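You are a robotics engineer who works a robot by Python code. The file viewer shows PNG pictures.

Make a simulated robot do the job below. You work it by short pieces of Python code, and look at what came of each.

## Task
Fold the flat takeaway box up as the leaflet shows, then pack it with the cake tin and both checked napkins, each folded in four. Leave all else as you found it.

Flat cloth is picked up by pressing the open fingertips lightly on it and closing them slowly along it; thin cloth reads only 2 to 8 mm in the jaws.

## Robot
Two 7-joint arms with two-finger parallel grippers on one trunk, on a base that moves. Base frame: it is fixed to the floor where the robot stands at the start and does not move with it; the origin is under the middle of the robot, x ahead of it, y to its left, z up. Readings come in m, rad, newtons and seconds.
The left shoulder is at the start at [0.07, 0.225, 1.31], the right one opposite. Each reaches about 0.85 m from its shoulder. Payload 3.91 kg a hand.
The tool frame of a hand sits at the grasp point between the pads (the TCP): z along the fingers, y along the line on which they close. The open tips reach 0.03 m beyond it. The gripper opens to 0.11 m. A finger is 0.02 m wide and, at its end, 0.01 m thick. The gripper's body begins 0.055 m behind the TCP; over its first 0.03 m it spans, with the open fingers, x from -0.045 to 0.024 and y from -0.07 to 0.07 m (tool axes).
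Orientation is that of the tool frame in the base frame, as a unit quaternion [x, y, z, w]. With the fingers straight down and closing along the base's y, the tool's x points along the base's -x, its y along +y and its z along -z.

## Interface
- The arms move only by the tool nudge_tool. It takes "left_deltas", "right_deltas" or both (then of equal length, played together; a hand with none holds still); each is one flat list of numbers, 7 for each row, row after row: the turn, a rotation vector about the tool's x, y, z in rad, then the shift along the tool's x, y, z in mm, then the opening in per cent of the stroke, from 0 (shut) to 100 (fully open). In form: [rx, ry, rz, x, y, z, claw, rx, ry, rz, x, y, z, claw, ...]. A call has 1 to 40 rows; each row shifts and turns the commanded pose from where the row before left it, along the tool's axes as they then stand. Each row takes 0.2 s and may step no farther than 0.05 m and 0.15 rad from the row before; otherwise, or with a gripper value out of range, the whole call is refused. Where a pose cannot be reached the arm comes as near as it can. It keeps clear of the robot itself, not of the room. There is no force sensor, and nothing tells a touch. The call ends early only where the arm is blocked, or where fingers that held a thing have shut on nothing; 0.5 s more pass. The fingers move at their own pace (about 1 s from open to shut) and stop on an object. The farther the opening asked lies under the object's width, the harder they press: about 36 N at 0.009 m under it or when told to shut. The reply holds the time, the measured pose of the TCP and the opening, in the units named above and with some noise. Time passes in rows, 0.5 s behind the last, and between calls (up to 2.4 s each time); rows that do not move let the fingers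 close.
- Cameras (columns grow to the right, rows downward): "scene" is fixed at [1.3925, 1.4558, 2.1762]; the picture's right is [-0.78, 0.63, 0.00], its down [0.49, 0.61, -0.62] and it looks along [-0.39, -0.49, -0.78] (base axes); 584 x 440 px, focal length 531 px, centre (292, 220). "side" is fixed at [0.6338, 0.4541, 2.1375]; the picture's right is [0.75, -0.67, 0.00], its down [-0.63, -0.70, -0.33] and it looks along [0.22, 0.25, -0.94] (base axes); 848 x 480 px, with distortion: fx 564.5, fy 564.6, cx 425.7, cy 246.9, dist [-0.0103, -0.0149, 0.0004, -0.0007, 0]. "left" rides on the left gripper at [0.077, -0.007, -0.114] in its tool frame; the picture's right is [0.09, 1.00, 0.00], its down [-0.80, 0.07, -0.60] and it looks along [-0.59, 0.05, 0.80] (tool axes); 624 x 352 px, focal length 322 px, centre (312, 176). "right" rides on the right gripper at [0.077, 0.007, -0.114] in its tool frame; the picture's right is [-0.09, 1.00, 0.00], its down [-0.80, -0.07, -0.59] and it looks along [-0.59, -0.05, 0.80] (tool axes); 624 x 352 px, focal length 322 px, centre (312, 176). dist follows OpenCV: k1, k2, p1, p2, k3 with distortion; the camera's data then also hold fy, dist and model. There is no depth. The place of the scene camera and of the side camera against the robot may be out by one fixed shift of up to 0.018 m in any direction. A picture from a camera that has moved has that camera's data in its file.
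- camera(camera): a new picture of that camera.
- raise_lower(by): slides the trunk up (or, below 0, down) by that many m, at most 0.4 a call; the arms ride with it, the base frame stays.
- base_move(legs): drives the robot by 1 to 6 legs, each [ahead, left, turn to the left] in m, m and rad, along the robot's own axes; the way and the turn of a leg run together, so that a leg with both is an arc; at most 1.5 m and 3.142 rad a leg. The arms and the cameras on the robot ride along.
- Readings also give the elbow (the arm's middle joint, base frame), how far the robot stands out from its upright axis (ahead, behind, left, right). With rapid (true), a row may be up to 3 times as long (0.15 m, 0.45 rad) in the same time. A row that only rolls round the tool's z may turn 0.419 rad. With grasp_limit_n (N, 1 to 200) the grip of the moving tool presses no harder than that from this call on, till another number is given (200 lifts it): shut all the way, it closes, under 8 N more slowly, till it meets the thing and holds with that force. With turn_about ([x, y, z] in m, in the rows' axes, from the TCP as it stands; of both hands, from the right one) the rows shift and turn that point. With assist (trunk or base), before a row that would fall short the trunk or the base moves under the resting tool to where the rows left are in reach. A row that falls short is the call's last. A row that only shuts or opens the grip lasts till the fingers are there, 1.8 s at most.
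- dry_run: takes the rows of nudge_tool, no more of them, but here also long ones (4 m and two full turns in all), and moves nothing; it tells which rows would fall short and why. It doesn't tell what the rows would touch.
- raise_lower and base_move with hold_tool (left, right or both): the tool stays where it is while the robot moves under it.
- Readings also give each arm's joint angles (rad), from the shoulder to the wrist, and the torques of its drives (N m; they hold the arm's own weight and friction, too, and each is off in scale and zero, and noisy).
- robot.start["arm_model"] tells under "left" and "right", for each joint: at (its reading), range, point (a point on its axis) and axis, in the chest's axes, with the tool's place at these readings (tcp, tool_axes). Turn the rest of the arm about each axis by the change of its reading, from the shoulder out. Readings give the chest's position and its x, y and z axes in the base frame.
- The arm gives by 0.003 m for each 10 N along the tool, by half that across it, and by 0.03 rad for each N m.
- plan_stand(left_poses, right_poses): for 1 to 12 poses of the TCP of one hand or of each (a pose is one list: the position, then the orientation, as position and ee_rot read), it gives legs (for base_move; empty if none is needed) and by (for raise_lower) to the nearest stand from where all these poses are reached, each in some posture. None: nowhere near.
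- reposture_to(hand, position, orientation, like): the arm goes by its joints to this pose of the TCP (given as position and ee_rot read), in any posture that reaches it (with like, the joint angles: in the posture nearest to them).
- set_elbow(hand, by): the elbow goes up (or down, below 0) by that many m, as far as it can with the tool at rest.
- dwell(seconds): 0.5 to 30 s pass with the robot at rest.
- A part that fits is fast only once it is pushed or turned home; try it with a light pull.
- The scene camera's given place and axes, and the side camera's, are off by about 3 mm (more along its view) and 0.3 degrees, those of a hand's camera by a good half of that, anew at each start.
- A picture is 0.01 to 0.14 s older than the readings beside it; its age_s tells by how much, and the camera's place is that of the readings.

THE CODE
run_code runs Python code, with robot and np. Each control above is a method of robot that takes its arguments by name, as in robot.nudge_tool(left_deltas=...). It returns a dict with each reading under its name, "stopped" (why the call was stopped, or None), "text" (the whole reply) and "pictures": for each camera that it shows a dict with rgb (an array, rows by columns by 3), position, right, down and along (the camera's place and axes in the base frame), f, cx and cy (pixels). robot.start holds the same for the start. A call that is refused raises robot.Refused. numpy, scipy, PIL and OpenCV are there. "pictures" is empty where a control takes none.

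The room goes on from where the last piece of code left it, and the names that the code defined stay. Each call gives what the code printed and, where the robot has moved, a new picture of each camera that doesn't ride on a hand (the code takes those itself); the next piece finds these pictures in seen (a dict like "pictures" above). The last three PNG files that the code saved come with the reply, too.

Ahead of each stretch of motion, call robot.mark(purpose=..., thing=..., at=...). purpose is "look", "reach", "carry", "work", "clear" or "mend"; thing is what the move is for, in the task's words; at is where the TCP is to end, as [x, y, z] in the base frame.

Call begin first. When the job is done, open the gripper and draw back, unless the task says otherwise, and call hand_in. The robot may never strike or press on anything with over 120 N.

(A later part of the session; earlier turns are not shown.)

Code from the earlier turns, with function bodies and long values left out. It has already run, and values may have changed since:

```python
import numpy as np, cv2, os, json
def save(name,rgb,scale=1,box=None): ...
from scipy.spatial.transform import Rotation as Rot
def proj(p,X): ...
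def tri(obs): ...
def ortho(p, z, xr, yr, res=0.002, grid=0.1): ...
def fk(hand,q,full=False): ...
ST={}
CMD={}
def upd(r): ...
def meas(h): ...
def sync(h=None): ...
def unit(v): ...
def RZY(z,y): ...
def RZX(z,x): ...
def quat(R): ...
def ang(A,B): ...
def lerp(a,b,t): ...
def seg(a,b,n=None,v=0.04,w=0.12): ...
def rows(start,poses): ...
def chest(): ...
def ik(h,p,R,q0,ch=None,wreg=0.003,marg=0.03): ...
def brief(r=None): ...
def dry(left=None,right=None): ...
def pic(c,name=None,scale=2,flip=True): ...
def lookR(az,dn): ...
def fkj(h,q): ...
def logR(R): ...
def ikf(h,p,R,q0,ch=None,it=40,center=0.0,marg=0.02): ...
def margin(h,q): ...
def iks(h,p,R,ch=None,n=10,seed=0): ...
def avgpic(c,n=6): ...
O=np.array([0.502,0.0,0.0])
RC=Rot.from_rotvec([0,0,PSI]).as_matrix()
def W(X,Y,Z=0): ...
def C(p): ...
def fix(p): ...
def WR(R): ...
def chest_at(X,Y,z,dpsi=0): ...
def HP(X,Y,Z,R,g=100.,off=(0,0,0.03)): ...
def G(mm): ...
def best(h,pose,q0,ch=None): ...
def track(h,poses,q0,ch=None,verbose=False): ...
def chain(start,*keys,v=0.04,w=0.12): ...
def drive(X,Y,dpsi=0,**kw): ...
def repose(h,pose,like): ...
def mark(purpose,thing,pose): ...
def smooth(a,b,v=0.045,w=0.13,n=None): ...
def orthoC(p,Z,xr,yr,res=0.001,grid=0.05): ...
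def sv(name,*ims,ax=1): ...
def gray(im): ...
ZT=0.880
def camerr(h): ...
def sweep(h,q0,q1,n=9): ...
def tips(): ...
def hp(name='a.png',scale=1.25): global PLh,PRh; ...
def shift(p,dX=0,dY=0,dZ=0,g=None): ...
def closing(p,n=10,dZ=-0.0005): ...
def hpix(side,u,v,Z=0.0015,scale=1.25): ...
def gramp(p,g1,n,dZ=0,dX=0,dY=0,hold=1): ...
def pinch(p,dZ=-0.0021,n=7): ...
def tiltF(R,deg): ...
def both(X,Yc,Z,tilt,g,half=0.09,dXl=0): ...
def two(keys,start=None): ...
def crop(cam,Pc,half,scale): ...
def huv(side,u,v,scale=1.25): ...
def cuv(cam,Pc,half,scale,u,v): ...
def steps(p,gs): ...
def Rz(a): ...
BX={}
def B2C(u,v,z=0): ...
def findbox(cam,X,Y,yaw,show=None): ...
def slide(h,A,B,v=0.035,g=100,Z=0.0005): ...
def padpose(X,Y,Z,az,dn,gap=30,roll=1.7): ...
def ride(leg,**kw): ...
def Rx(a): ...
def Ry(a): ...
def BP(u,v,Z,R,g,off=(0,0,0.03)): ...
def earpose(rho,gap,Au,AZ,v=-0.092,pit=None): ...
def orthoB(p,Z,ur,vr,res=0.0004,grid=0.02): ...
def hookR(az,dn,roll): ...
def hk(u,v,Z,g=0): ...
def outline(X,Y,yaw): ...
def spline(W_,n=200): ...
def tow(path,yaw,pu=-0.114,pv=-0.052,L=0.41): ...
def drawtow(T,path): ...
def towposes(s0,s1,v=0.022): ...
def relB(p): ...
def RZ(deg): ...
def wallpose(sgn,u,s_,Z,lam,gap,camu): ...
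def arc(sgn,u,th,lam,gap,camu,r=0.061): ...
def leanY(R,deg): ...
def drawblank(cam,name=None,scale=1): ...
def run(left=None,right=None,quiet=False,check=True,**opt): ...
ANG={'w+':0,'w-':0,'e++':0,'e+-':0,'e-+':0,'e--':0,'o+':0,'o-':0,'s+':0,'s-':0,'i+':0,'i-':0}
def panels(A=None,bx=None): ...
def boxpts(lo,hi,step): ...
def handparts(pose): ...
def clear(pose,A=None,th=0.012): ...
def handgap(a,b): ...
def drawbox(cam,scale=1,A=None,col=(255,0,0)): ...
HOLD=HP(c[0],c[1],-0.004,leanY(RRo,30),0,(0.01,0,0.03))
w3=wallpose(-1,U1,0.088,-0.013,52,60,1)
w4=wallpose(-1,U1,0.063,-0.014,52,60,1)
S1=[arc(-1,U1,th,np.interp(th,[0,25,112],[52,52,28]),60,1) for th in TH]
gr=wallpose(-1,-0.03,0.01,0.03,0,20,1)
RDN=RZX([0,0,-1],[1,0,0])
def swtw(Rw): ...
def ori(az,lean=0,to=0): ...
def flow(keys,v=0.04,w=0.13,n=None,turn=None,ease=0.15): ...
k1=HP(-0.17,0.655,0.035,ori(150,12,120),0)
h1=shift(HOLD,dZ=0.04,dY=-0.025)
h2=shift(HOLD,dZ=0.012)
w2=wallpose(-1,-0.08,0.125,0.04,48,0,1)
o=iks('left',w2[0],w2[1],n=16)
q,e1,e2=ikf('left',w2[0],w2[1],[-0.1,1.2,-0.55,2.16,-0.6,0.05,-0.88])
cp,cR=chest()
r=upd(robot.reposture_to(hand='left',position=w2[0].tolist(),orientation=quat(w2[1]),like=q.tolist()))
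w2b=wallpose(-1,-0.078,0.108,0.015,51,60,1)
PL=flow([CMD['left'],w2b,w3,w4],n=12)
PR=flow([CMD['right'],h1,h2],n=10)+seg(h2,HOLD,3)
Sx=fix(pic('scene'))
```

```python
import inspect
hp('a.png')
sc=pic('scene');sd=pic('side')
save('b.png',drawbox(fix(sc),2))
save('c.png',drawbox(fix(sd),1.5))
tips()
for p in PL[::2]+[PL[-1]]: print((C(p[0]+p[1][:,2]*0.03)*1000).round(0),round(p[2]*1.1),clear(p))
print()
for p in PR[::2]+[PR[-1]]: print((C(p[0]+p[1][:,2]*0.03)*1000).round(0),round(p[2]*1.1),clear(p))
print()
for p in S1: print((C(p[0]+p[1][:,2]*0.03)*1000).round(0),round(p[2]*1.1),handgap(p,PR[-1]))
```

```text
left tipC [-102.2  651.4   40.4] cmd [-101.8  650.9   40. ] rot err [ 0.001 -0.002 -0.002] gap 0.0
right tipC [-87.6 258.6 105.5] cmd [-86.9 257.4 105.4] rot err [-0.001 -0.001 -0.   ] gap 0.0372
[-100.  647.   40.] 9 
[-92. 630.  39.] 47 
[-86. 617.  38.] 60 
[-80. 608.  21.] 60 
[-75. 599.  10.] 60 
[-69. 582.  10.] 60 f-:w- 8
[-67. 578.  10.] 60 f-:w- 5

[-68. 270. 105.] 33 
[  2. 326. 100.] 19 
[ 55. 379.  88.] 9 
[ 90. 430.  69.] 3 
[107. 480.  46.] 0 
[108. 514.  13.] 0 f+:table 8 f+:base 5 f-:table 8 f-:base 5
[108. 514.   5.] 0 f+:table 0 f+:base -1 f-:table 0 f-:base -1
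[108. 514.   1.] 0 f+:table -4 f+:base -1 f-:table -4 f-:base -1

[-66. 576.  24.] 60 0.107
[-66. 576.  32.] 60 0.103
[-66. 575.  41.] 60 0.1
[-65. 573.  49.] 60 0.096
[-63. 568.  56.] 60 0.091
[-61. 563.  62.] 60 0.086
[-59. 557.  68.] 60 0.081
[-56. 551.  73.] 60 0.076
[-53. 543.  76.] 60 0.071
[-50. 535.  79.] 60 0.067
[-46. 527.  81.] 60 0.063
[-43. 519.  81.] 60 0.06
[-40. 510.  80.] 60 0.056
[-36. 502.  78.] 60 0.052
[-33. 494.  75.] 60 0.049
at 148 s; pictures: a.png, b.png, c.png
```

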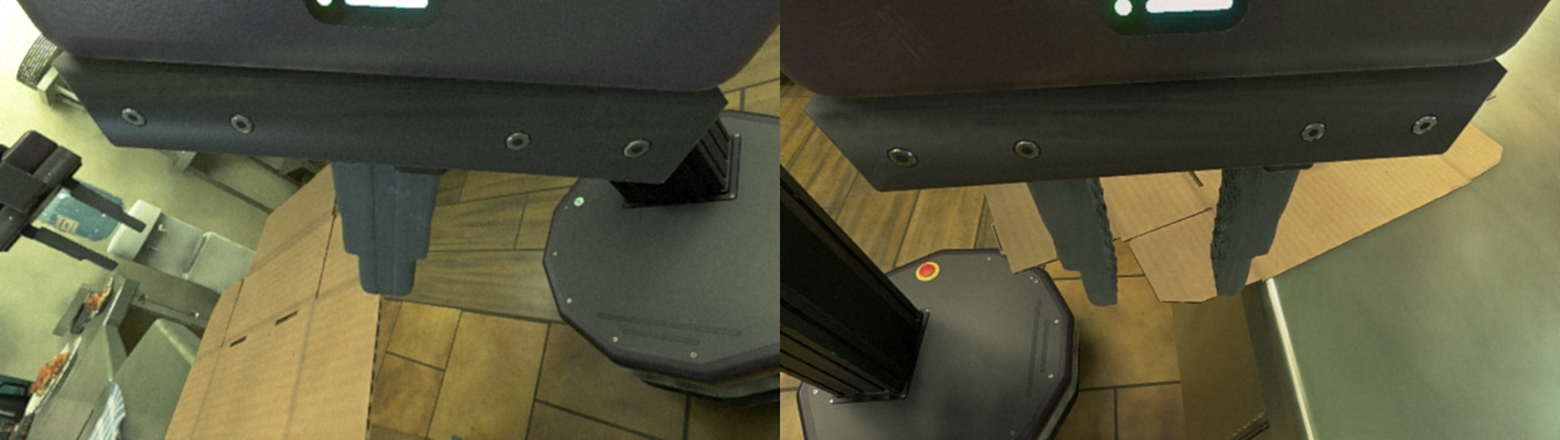

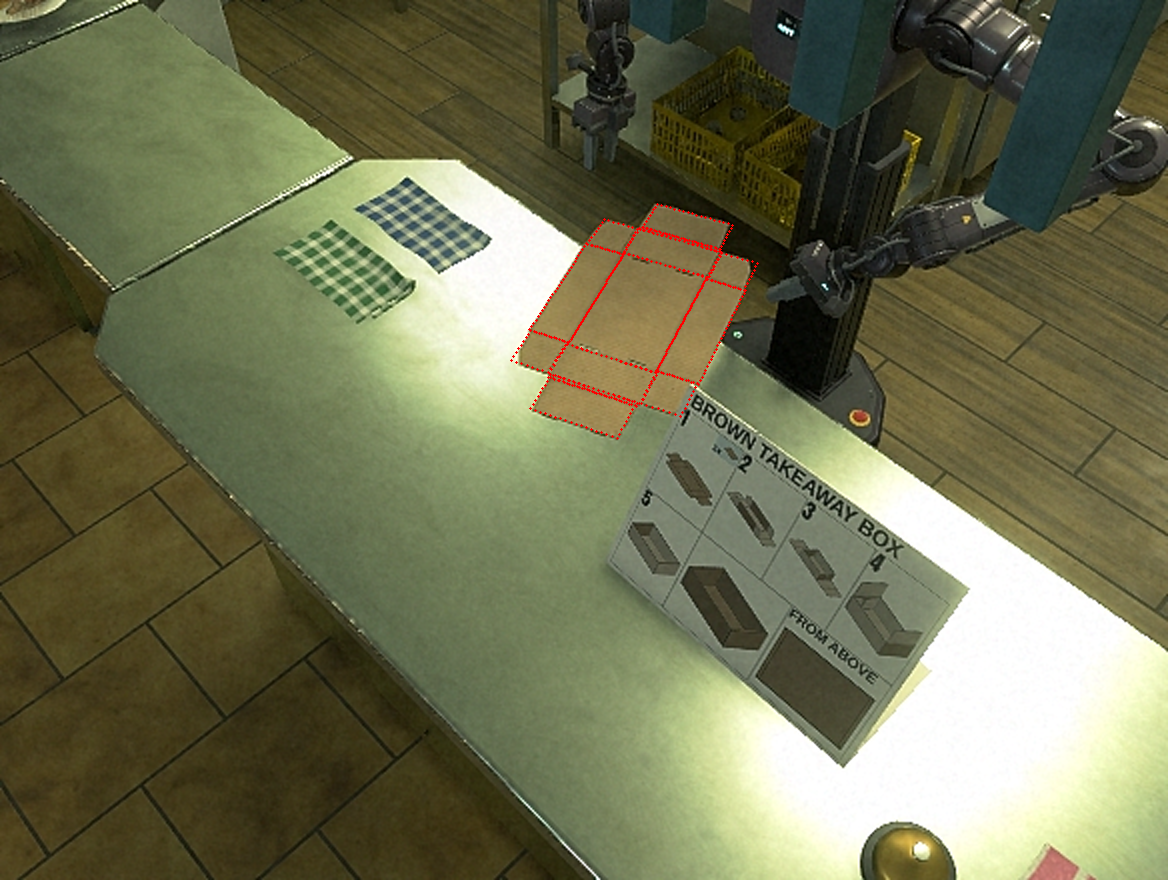

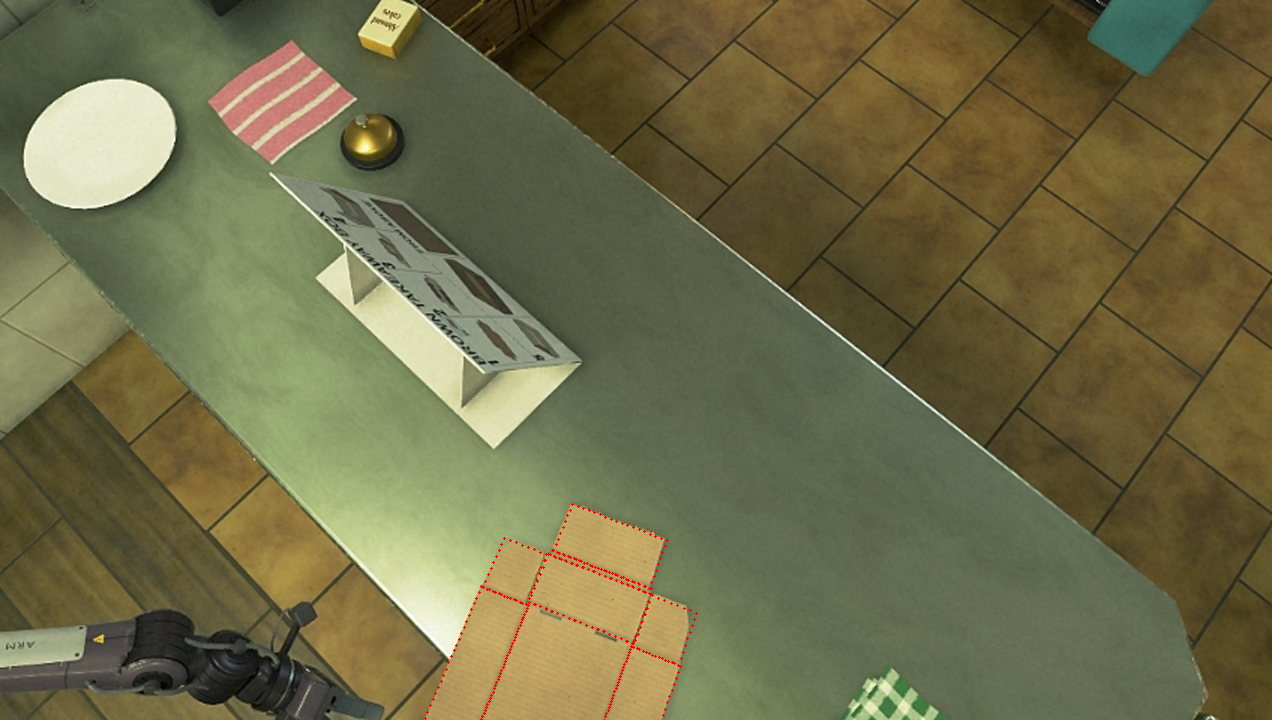

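```python
mark('reach','flat takeaway box (first long wall)',PL[-1])
r=run(PL,PR)
tips()
hp('a.png')
```

```text
left [0.3704 0.59   0.9082] err [ 0.4 -0.3  0.1] ang 0.003 gap 0.0602 q [-0.012, 0.993, -0.614, 2.009, -0.613, -0.079, -0.993] tq [5.25, 4.5, 4.8, 4.3, 0.98, 0.62, 0.05]
right [0.5623 0.5091 0.9135] err [0.  1.7 6.5] ang 0.004 gap 0.0 q [1.332, 0.325, -1.766, 1.124, -0.84, 0.271, 0.84] tq [16.77, -1.77, 5.94, -0.96, 0.33, -1.15, -0.23]
t 152.0 base [0.0017, 0.4525, 0.095] chest z 1.3177 out [0.62, 0.26, 0.55, 0.38]
left tipC [-66.7 577.9   9.7] cmd [-67.  578.1   9.6] rot err [ 0.002  0.001 -0.002] gap 0.0602
right tipC [108.  516.2   7.5] cmd [107.8 514.5   1. ] rot err [ 0.002 -0.004  0.001] gap 0.0
at 152 s; pictures: scene, side, a.png
```

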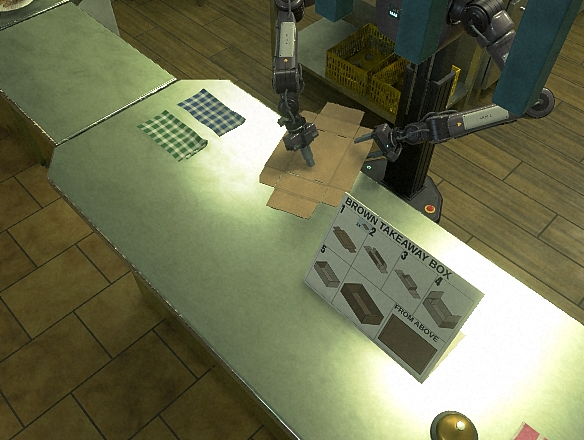

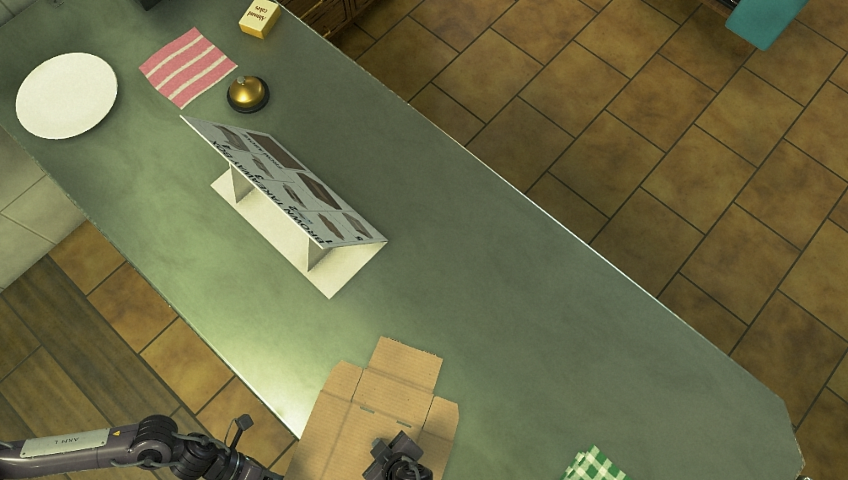

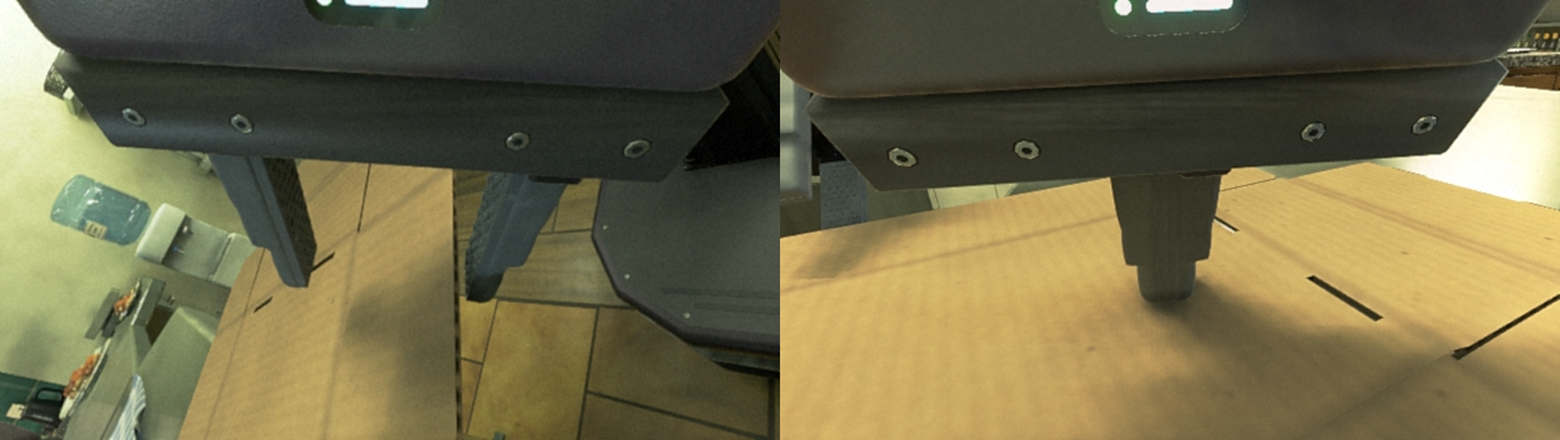

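```python
mark('work','fold up first long wall of the box',S1[-1])
r=run(S1[:7])
tips()
hp('a.png')
sc=pic('scene');save('b.png',crop(fix(sc),(0.05,0.5,0.03),100,5))
```

```text
left [0.3817 0.569  0.9674] err [ 0.4  0.6 -1.3] ang 0.006 gap 0.061 q [0.18, 0.962, -0.607, 2.15, -0.857, -0.269, -0.723] tq [7.48, 2.11, 6.1, 5.54, 2.58, 1.17, 0.09]
right [0.5629 0.5093 0.9143] err [0.6 1.9 7.3] ang 0.007 gap 0.0 q [1.332, 0.326, -1.766, 1.129, -0.841, 0.269, 0.84] tq [15.41, -0.83, 4.62, -0.98, 0.2, -1.13, -0.2]
t 153.8 base [0.0017, 0.4525, 0.095] chest z 1.3177 out [0.62, 0.26, 0.55, 0.38]
left tipC [-58.3 557.9  66.4] cmd [-58.6 557.3  67.8] rot err [-0.001  0.006 -0.001] gap 0.061
right tipC [108.7 516.4   8.4] cmd [107.8 514.5   1. ] rot err [ 0.004 -0.006  0.002] gap 0.0
at 154 s; pictures: scene, side, a.png, b.png
```

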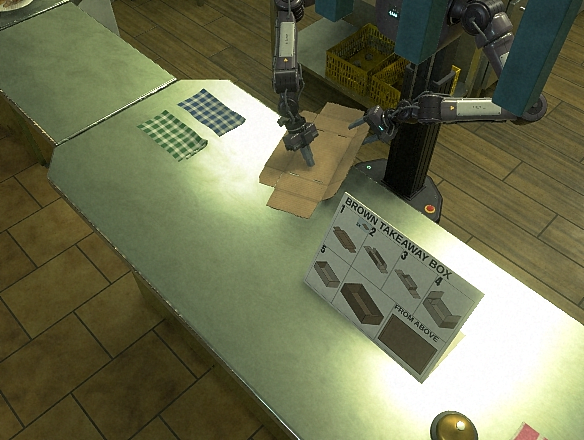

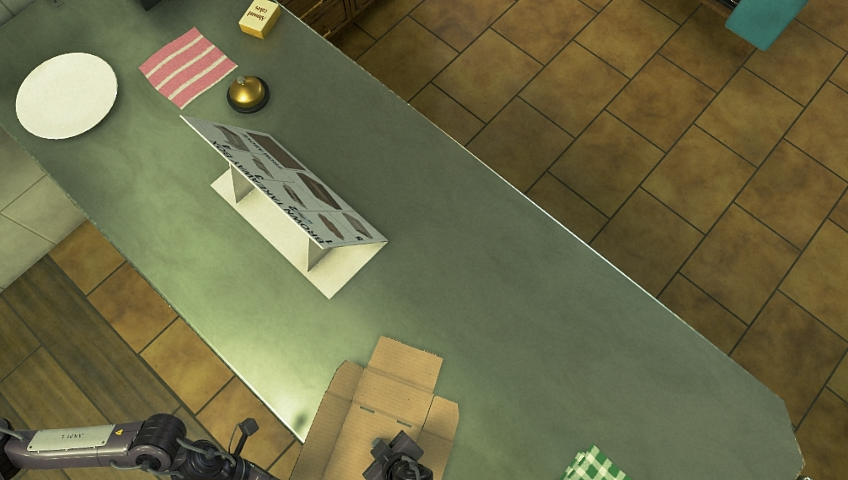

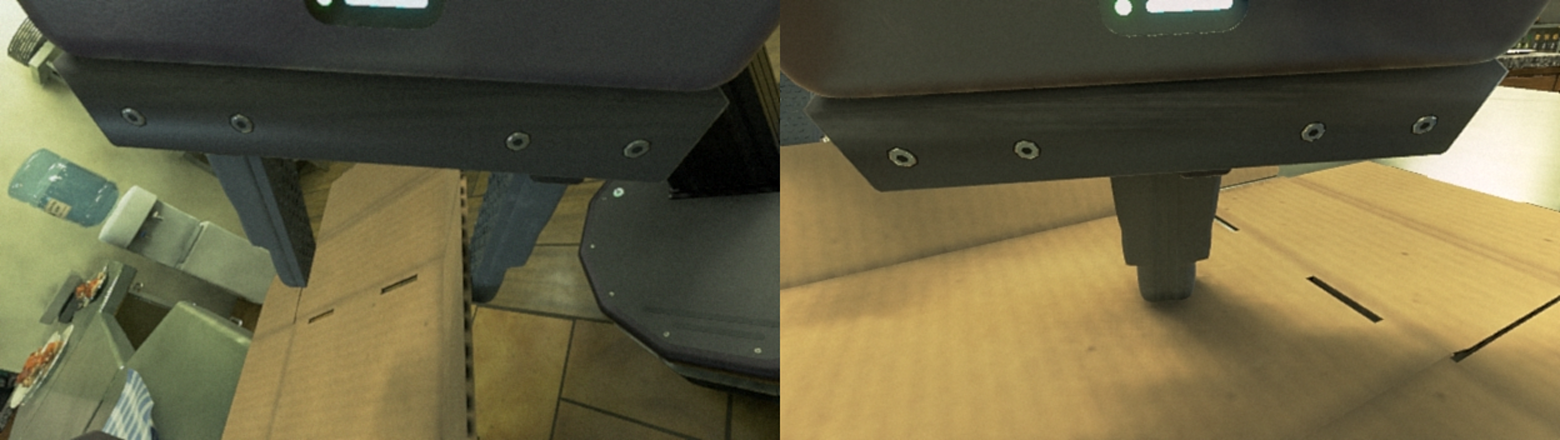

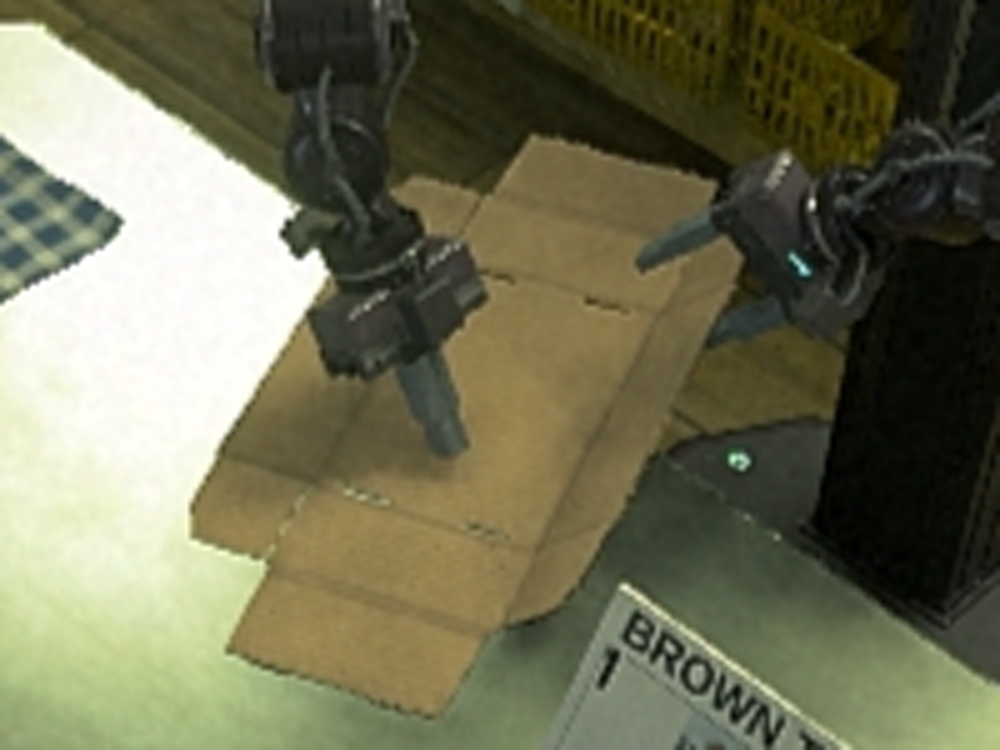

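```python
def ovl(cam,Pc,half,scale,A=None):
    im=drawbox(cam,scale,A);u=(proj(cam,[W(*Pc)])[0]+.5)*scale
    x0=int(max(0,u[0]-half*scale));y0=int(max(0,u[1]-0.75*half*scale))
    return im[y0:y0+int(1.5*half*scale),x0:x0+2*half*scale]
sc=avgpic('scene');sd=avgpic('side')
save('b.png',ovl(fix(sc),(0.05,0.5,0.03),100,6,{'w-':45}))
save('c.png',ovl(fix(sd),(0.15,0.55,0.03),130,4,{'w-':45}))
save('a.png',np.concatenate([drawbox(PLh,1.3,{'w-':45})[::-1,::-1],drawbox(PRh,1.3,{'w-':45})[::-1,::-1]],1))
```

```text
at 154 s; pictures: b.png, c.png, a.png
```

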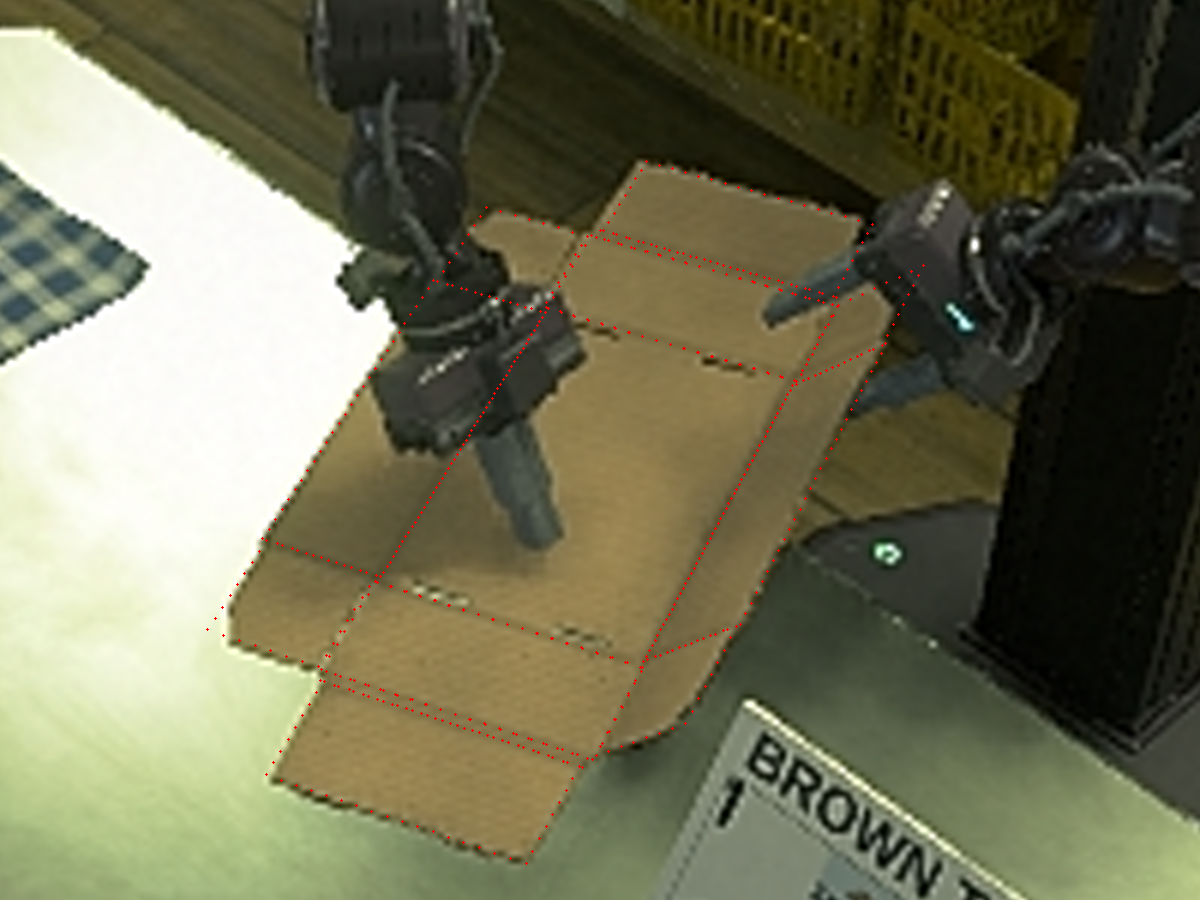

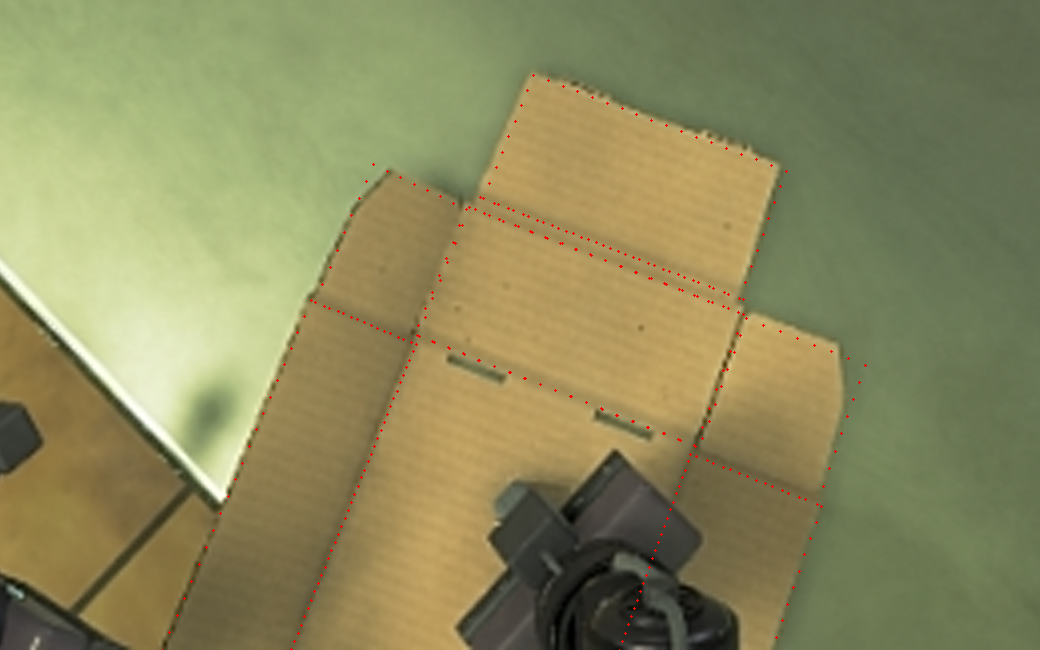

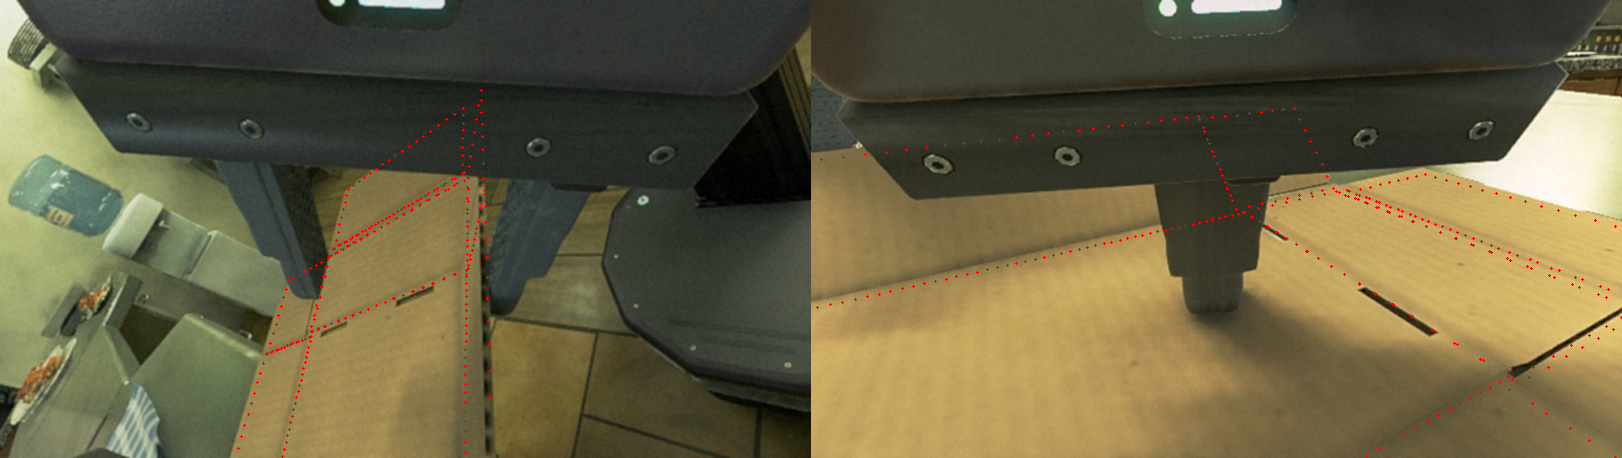

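```python
r=run(S1[7:])
tips()
hp('a.png')
sc=avgpic('scene');sd=avgpic('side')
save('b.png',ovl(fix(sc),(0.05,0.5,0.03),100,6,{'w-':112}))
save('c.png',ovl(fix(sd),(0.15,0.55,0.03),130,4,{'w-':112}))
```

```text
left [0.4169 0.5009 0.983 ] err [ 0.6 -0.   1.7] ang 0.003 gap 0.0605 q [0.735, 0.576, -0.944, 1.96, -1.358, -0.548, -0.23] tq [10.07, -1.68, 5.99, 3.19, 2.02, -0.13, 0.03]
right [0.5645 0.5075 0.9135] err [2.2 0.1 6.5] ang 0.007 gap 0.0 q [1.335, 0.332, -1.765, 1.134, -0.841, 0.262, 0.841] tq [14.5, -3.42, 5.46, 0.87, 0.04, -0.22, -0.16]
t 156.0 base [0.0017, 0.4525, 0.095] chest z 1.316 out [0.62, 0.26, 0.45, 0.38]
left tipC [-32.4 493.7  76.5] cmd [-32.9 493.7  74.8] rot err [ 0.002  0.003 -0.   ] gap 0.0605
right tipC [110.2 514.4   7.5] cmd [107.8 514.5   1. ] rot err [-0.    -0.007 -0.001] gap 0.0
at 156 s; pictures: scene, side, a.png, b.png, c.png
```

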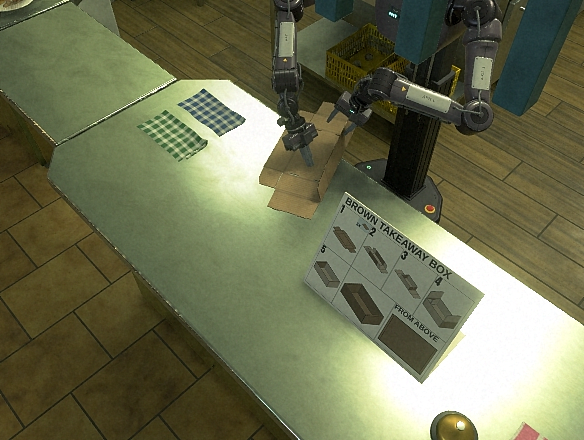

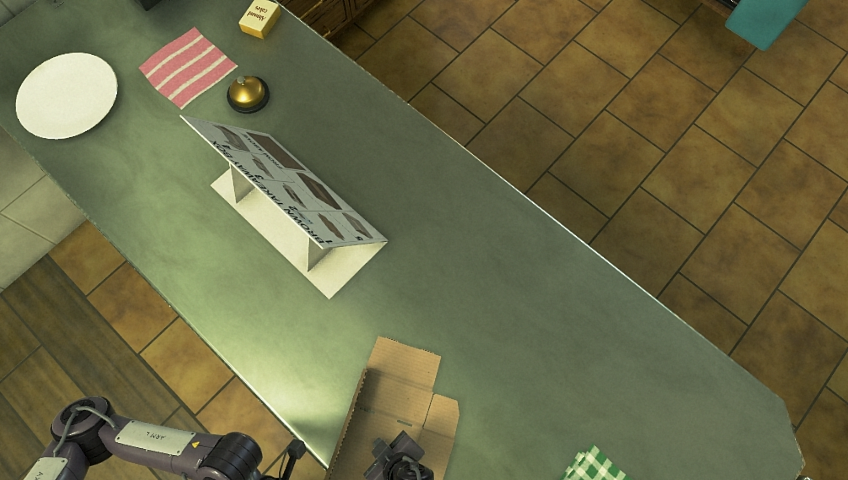

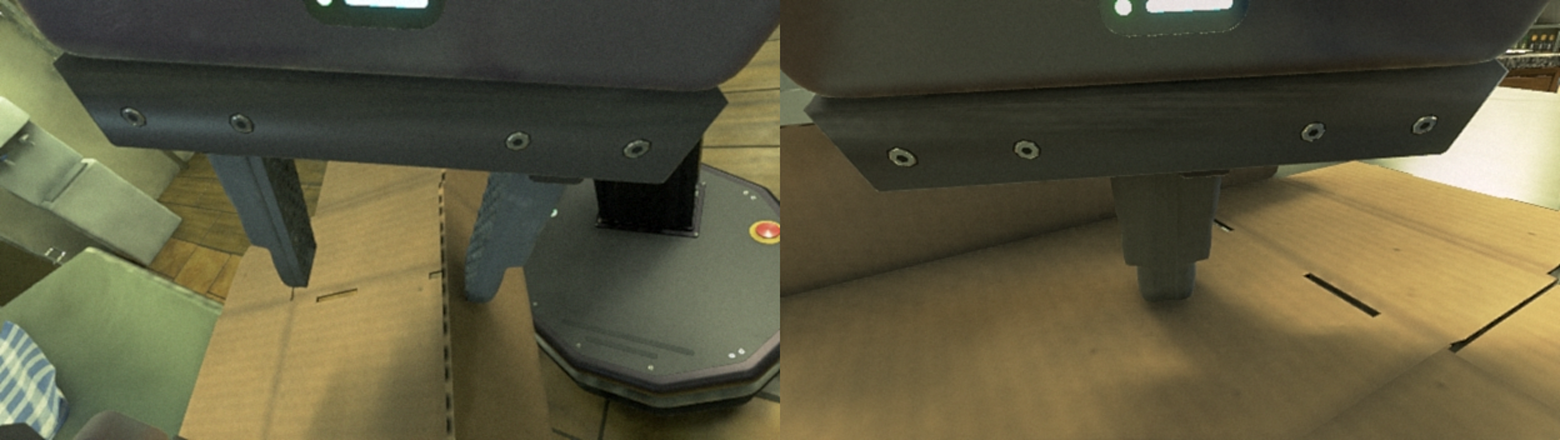

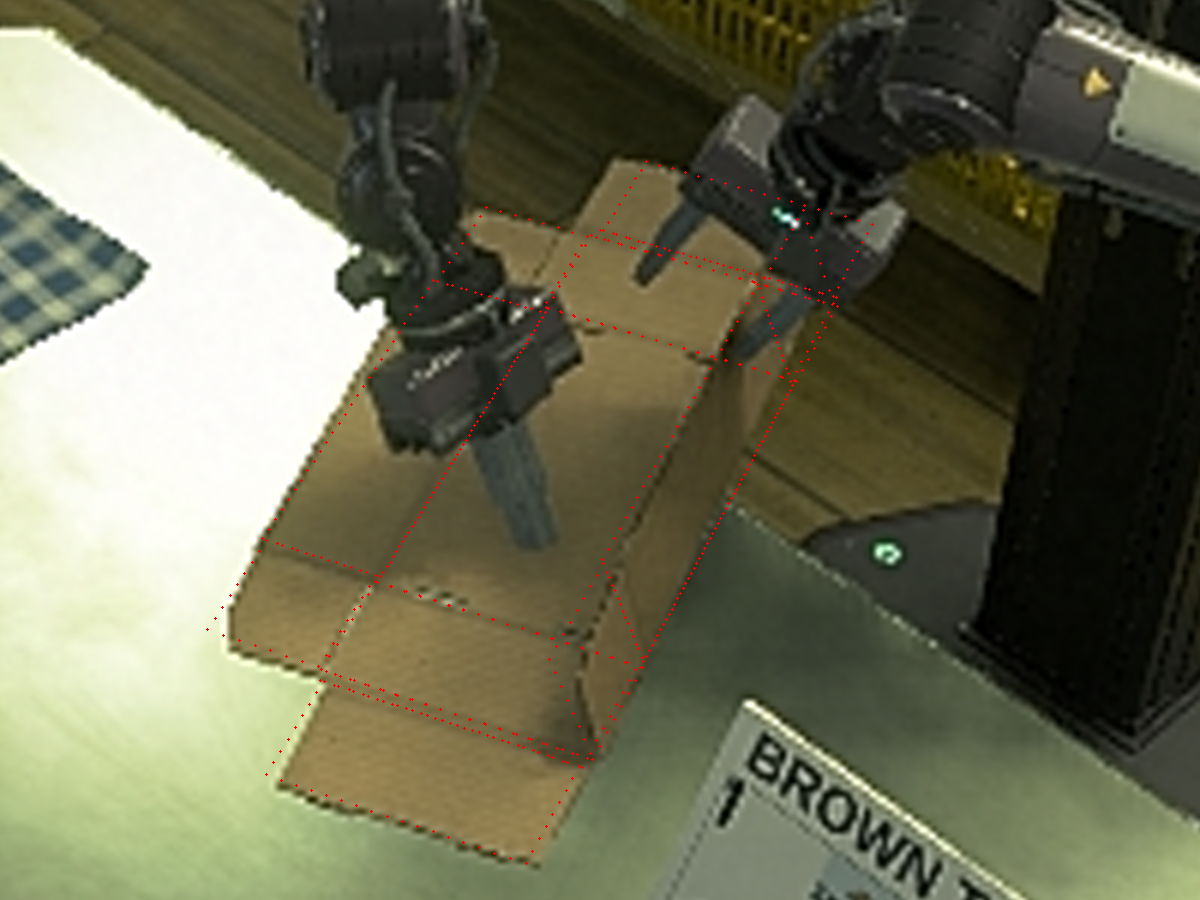

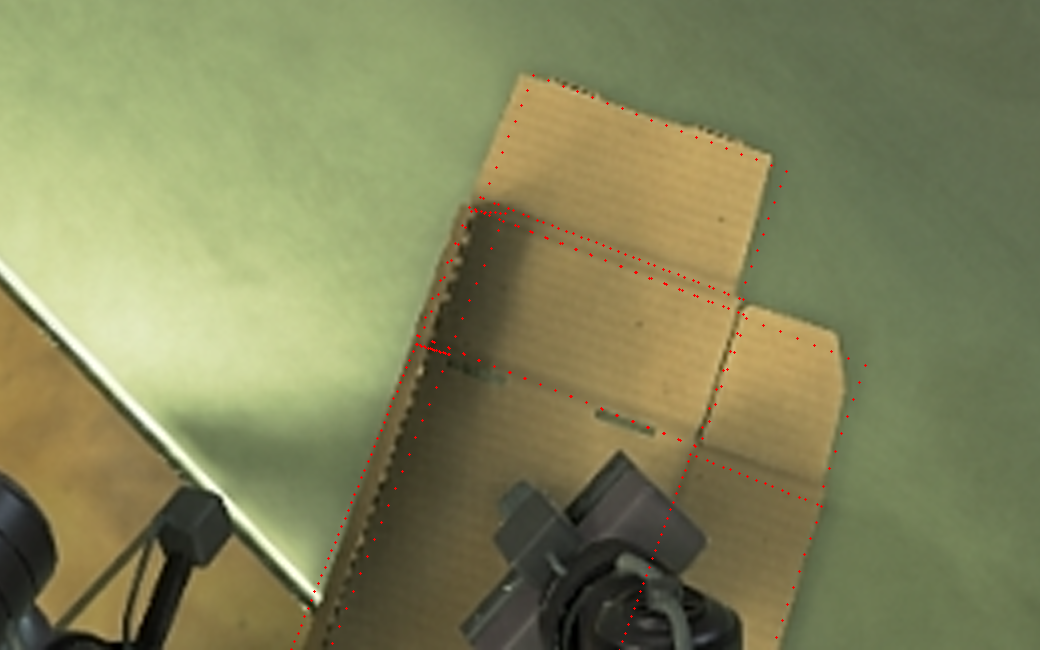

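```python
from scipy.optimize import minimize
from scipy.ndimage import map_coordinates
BX.update(Z=0.0,tv=0.0,tu=0.0)
def boxT(b):
    "rotation, origin (counter frame); tv: tilt about crease 1 (raises +v), tu: about v"
    R=Rz(b['yaw'])@Ry(-b.get('tv',0))@Rx(b.get('tu',0));c1=np.array([-0.078,0,0.0017])
    return R,np.array([b['X'],b['Y'],b.get('Z',0)])+Rz(b['yaw'])@c1-R@c1
def edgepts(A,step=0.005):
    P=panels(A);pts=[];dirs=[];own=[]
    for i,(nm,(o,a1,l1,a2,lo,hi)) in enumerate(P.items()):
        E=[]
        if nm=='base': E=[(o+a2*lo,o+a2*hi),(o+a1*l1+a2*lo,o+a1*l1+a2*hi),(o+a2*lo,o+a2*lo+a1*l1),(o+a2*hi,o+a2*hi+a1*l1)]
        elif nm[0]=='w': E=[(o+a1*l1+a2*lo,o+a1*l1+a2*hi)]
        elif nm[0]=='e': E=[(o+a2*hi,o+a2*hi+a1*0.05),(o+a1*l1+a2*lo,o+a1*l1+a2*0.056),(o+a2*lo,o+a2*lo+a1*l1),(o+a2*lo,o+a2*hi)]
        elif nm[0]=='o': E=[(o+a2*lo,o+a2*lo+a1*l1),(o+a2*hi,o+a2*hi+a1*l1),(o+a1*l1+a2*lo,o+a1*l1+a2*hi)]
        elif nm[0]=='i': E=[(o+a2*lo,o+a2*lo+a1*l1),(o+a2*hi,o+a2*hi+a1*l1),(o+a1*l1+a2*lo,o+a1*l1+a2*hi)]
        for a,b in E:
            L=np.linalg.norm(b-a);n=int(round(L/step))
            for t in (np.arange(n)+.5)/n: pts.append(a+(b-a)*t);dirs.append((b-a)/L);own.append(i)
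    return np.array(pts),np.array(dirs),np.array(own),P
def toW(X,b):
    R,t=boxT(b);return O+(X@R.T+t)@RC.T+[0,0,ZT]
def visible(cam,b,A):
    X,D,own,P=edgepts(A);R,t=boxT(b);c=R.T@(C(cam['position'])-t);vis=np.ones(len(X),bool)
    for i,(nm,(o,a1,l1,a2,lo,hi)) in enumerate(P.items()):
        n=np.cross(a1,a2);d=c-X;den=d@n;s=((o-X)@n)/np.where(abs(den)<1e-9,1e-9,den);H=X+d*s[:,None]-o
        vis&=~((s*np.linalg.norm(d,axis=1)>0.004)&(s<1)&(H@a1>0)&(H@a1<l1)&(H@a2>lo)&(H@a2<hi)&(own!=i))
    return vis
def handmask(cam):
    m=np.zeros(cam['rgb'].shape[:2],np.uint8)
    for h in('left','right'):
        p,R=meas(h)
        for k,X in handparts((p,R,ST[h+'_finger_gap']/0.0011)).items():
            Xw=O+X@RC.T+[0,0,ZT];z=(Xw-cam['position'])@np.array(cam['along']);Xw=Xw[z>0.02]
            if len(Xw)>3:
                u=np.clip(proj(cam,Xw),-3000,3000).astype(np.int32);cv2.fillConvexPoly(m,cv2.convexHull(u),1)
    return cv2.dilate(m,np.ones((5,5),np.uint8))
def fit(cams,free,A=None,b=None,sig=(2.0,1.0),keep=True,verbose=True):
    A=dict(ANG,**(A or {}));b=dict(BX,**(b or {}));sc_={'X':.002,'Y':.002,'Z':.002,'yaw':.01,'tv':.015,'tu':.015}
    def get(x,A0,b0):
        A=dict(A0);b=dict(b0)
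        for k,v in zip(free,x):
            if k in sc_: b[k]=b0[k]+v*sc_[k]
            else: A[k]=A0[k]+v*2
        return A,b
    for s in sig:
        D_=[]
        for cam in cams:
            k=1.0 if cam['f']>400 else 2.0
            I=cv2.GaussianBlur(np.sqrt(cam['rgb'].astype(np.float32)),(0,0),s*k)
            gx=cv2.Sobel(I,cv2.CV_32F,1,0);gy=cv2.Sobel(I,cv2.CV_32F,0,1)
            X,Dr,own,P=edgepts(A);Xw=toW(X,b);u=proj(cam,Xw);h,w=I.shape[:2]
            ok=visible(cam,b,A)&(u[:,0]>3)&(u[:,0]<w-4)&(u[:,1]>3)&(u[:,1]<h-4)&((Xw-cam['position'])@np.array(cam['along'])>0.03)
            ui=np.clip(u,0,[w-1,h-1]).astype(int);ok&=cam.get('mask',handmask(cam))[ui[:,1],ui[:,0]]==0
            D_.append((cam,gx*k,gy*k,ok))
        def cost(x):
            A_,b_=get(x,A,b);X,Dr,own,P=edgepts(A_);tot=0
            for cam,gx,gy,ok in D_:
                if not ok.any(): continue
                u=proj(cam,toW(X[ok],b_));d=proj(cam,toW(X[ok]+Dr[ok]*0.002,b_))-u;d/=np.linalg.norm(d,axis=1)[:,None]+1e-9
                u=u.astype(np.float32);a=cv2.remap(gx,u[:,:1],u[:,1:],cv2.INTER_LINEAR)[:,0];c=cv2.remap(gy,u[:,:1],u[:,1:],cv2.INTER_LINEAR)[:,0]
                tot+=np.sqrt(np.linalg.norm(-a*d[:,1:]+c*d[:,:1],axis=1)+0.3).sum()
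            return -tot
        n=len(free);res=minimize(cost,np.zeros(n),method='Nelder-Mead',options=dict(initial_simplex=np.r_[np.zeros((1,n)),np.eye(n)*s],xatol=0.03,fatol=0.01,maxfev=120*n))
        A,b=get(res.x,A,b)
    if verbose: print({k:round(float(np.degrees(b[k]) if k in('yaw','tv','tu') else b[k]*1000 if k in b else A[k]),1) for k in free})
    if keep: ANG.update(A);BX.update(b)
    return A,b
def drawbox(cam,scale=1,A=None,col=(255,0,0),b=None):
    A=dict(ANG,**(A or {}));b=dict(BX,**(b or {}))
    im=cv2.resize(cam['rgb'],None,fx=scale,fy=scale,interpolation=cv2.INTER_CUBIC)
    X,D,own,P=edgepts(A);v=visible(cam,b,A);Xw=toW(X,b);v&=(Xw-cam['position'])@np.array(cam['along'])>0.02
    for u in proj(cam,Xw[v]):
        if abs(u).max()<3000: cv2.circle(im,(int((u[0]+.5)*scale),int((u[1]+.5)*scale)),1,col,-1)
    return im
def shoot():
    global SC,SD,PLh,PRh
    SC=fix(avgpic('scene'));SD=fix(avgpic('side'));PLh=pic('left');PRh=pic('right')
def show(half=100):
    c=(BX['X'],BX['Y'],0.03)
    save('b.png',ovl(SC,c,half,6));save('c.png',ovl(SD,(c[0]+0.05,c[1]+0.05,0.03),130,4))
    save('a.png',np.concatenate([drawbox(PLh,1.3)[::-1,::-1],drawbox(PRh,1.3)[::-1,::-1]],1))
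import time
shoot();t0=time.time()
fit([SC,SD,PLh,PRh],['X','Y','yaw','w-'],A={'w-':103},b={'X':0.051,'Y':0.488,'yaw':np.radians(-65.5)})
print(time.time()-t0)
show()
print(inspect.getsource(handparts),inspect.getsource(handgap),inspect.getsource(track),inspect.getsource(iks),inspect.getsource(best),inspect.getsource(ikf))
```

```text
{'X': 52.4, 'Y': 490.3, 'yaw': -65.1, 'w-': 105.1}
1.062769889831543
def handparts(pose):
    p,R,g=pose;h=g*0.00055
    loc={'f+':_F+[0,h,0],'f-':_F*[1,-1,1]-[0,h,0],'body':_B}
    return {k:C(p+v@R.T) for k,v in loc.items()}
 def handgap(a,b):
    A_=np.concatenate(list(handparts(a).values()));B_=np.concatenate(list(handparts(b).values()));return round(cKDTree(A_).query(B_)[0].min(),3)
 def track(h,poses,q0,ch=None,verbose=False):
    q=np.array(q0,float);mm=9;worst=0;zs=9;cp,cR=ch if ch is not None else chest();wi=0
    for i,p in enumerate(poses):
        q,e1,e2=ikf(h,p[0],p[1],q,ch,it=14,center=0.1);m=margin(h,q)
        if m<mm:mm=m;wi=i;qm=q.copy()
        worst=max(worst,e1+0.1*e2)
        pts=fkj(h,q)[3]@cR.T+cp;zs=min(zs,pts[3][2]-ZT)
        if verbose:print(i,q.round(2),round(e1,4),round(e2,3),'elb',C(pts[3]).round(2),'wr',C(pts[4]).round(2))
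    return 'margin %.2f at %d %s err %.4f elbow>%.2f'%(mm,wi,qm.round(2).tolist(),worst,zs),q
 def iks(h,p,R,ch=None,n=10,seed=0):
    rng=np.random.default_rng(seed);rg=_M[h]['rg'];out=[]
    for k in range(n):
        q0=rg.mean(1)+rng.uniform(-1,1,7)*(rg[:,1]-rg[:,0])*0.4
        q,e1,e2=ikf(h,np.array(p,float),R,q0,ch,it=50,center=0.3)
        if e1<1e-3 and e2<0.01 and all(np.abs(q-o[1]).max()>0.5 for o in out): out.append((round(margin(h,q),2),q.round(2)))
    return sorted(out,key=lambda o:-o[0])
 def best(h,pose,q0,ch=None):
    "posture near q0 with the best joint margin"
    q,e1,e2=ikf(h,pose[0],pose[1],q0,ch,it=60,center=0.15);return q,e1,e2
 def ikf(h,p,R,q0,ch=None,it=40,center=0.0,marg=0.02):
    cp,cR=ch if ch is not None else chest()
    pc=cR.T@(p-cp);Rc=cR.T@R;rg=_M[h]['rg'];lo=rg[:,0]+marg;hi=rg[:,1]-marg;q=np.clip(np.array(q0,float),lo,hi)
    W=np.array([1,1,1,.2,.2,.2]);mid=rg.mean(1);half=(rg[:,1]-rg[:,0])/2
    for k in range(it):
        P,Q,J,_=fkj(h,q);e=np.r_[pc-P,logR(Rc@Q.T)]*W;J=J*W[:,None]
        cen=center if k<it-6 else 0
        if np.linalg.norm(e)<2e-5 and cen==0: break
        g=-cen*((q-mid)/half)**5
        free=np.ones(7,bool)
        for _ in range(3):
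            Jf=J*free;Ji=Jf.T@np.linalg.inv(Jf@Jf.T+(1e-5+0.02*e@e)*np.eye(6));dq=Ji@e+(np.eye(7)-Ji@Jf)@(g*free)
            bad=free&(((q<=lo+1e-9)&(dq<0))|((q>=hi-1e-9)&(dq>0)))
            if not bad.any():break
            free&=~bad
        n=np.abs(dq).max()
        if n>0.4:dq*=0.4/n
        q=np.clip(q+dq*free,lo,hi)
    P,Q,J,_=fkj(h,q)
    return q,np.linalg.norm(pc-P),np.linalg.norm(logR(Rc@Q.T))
at 156 s; pictures: b.png, c.png, a.png
```

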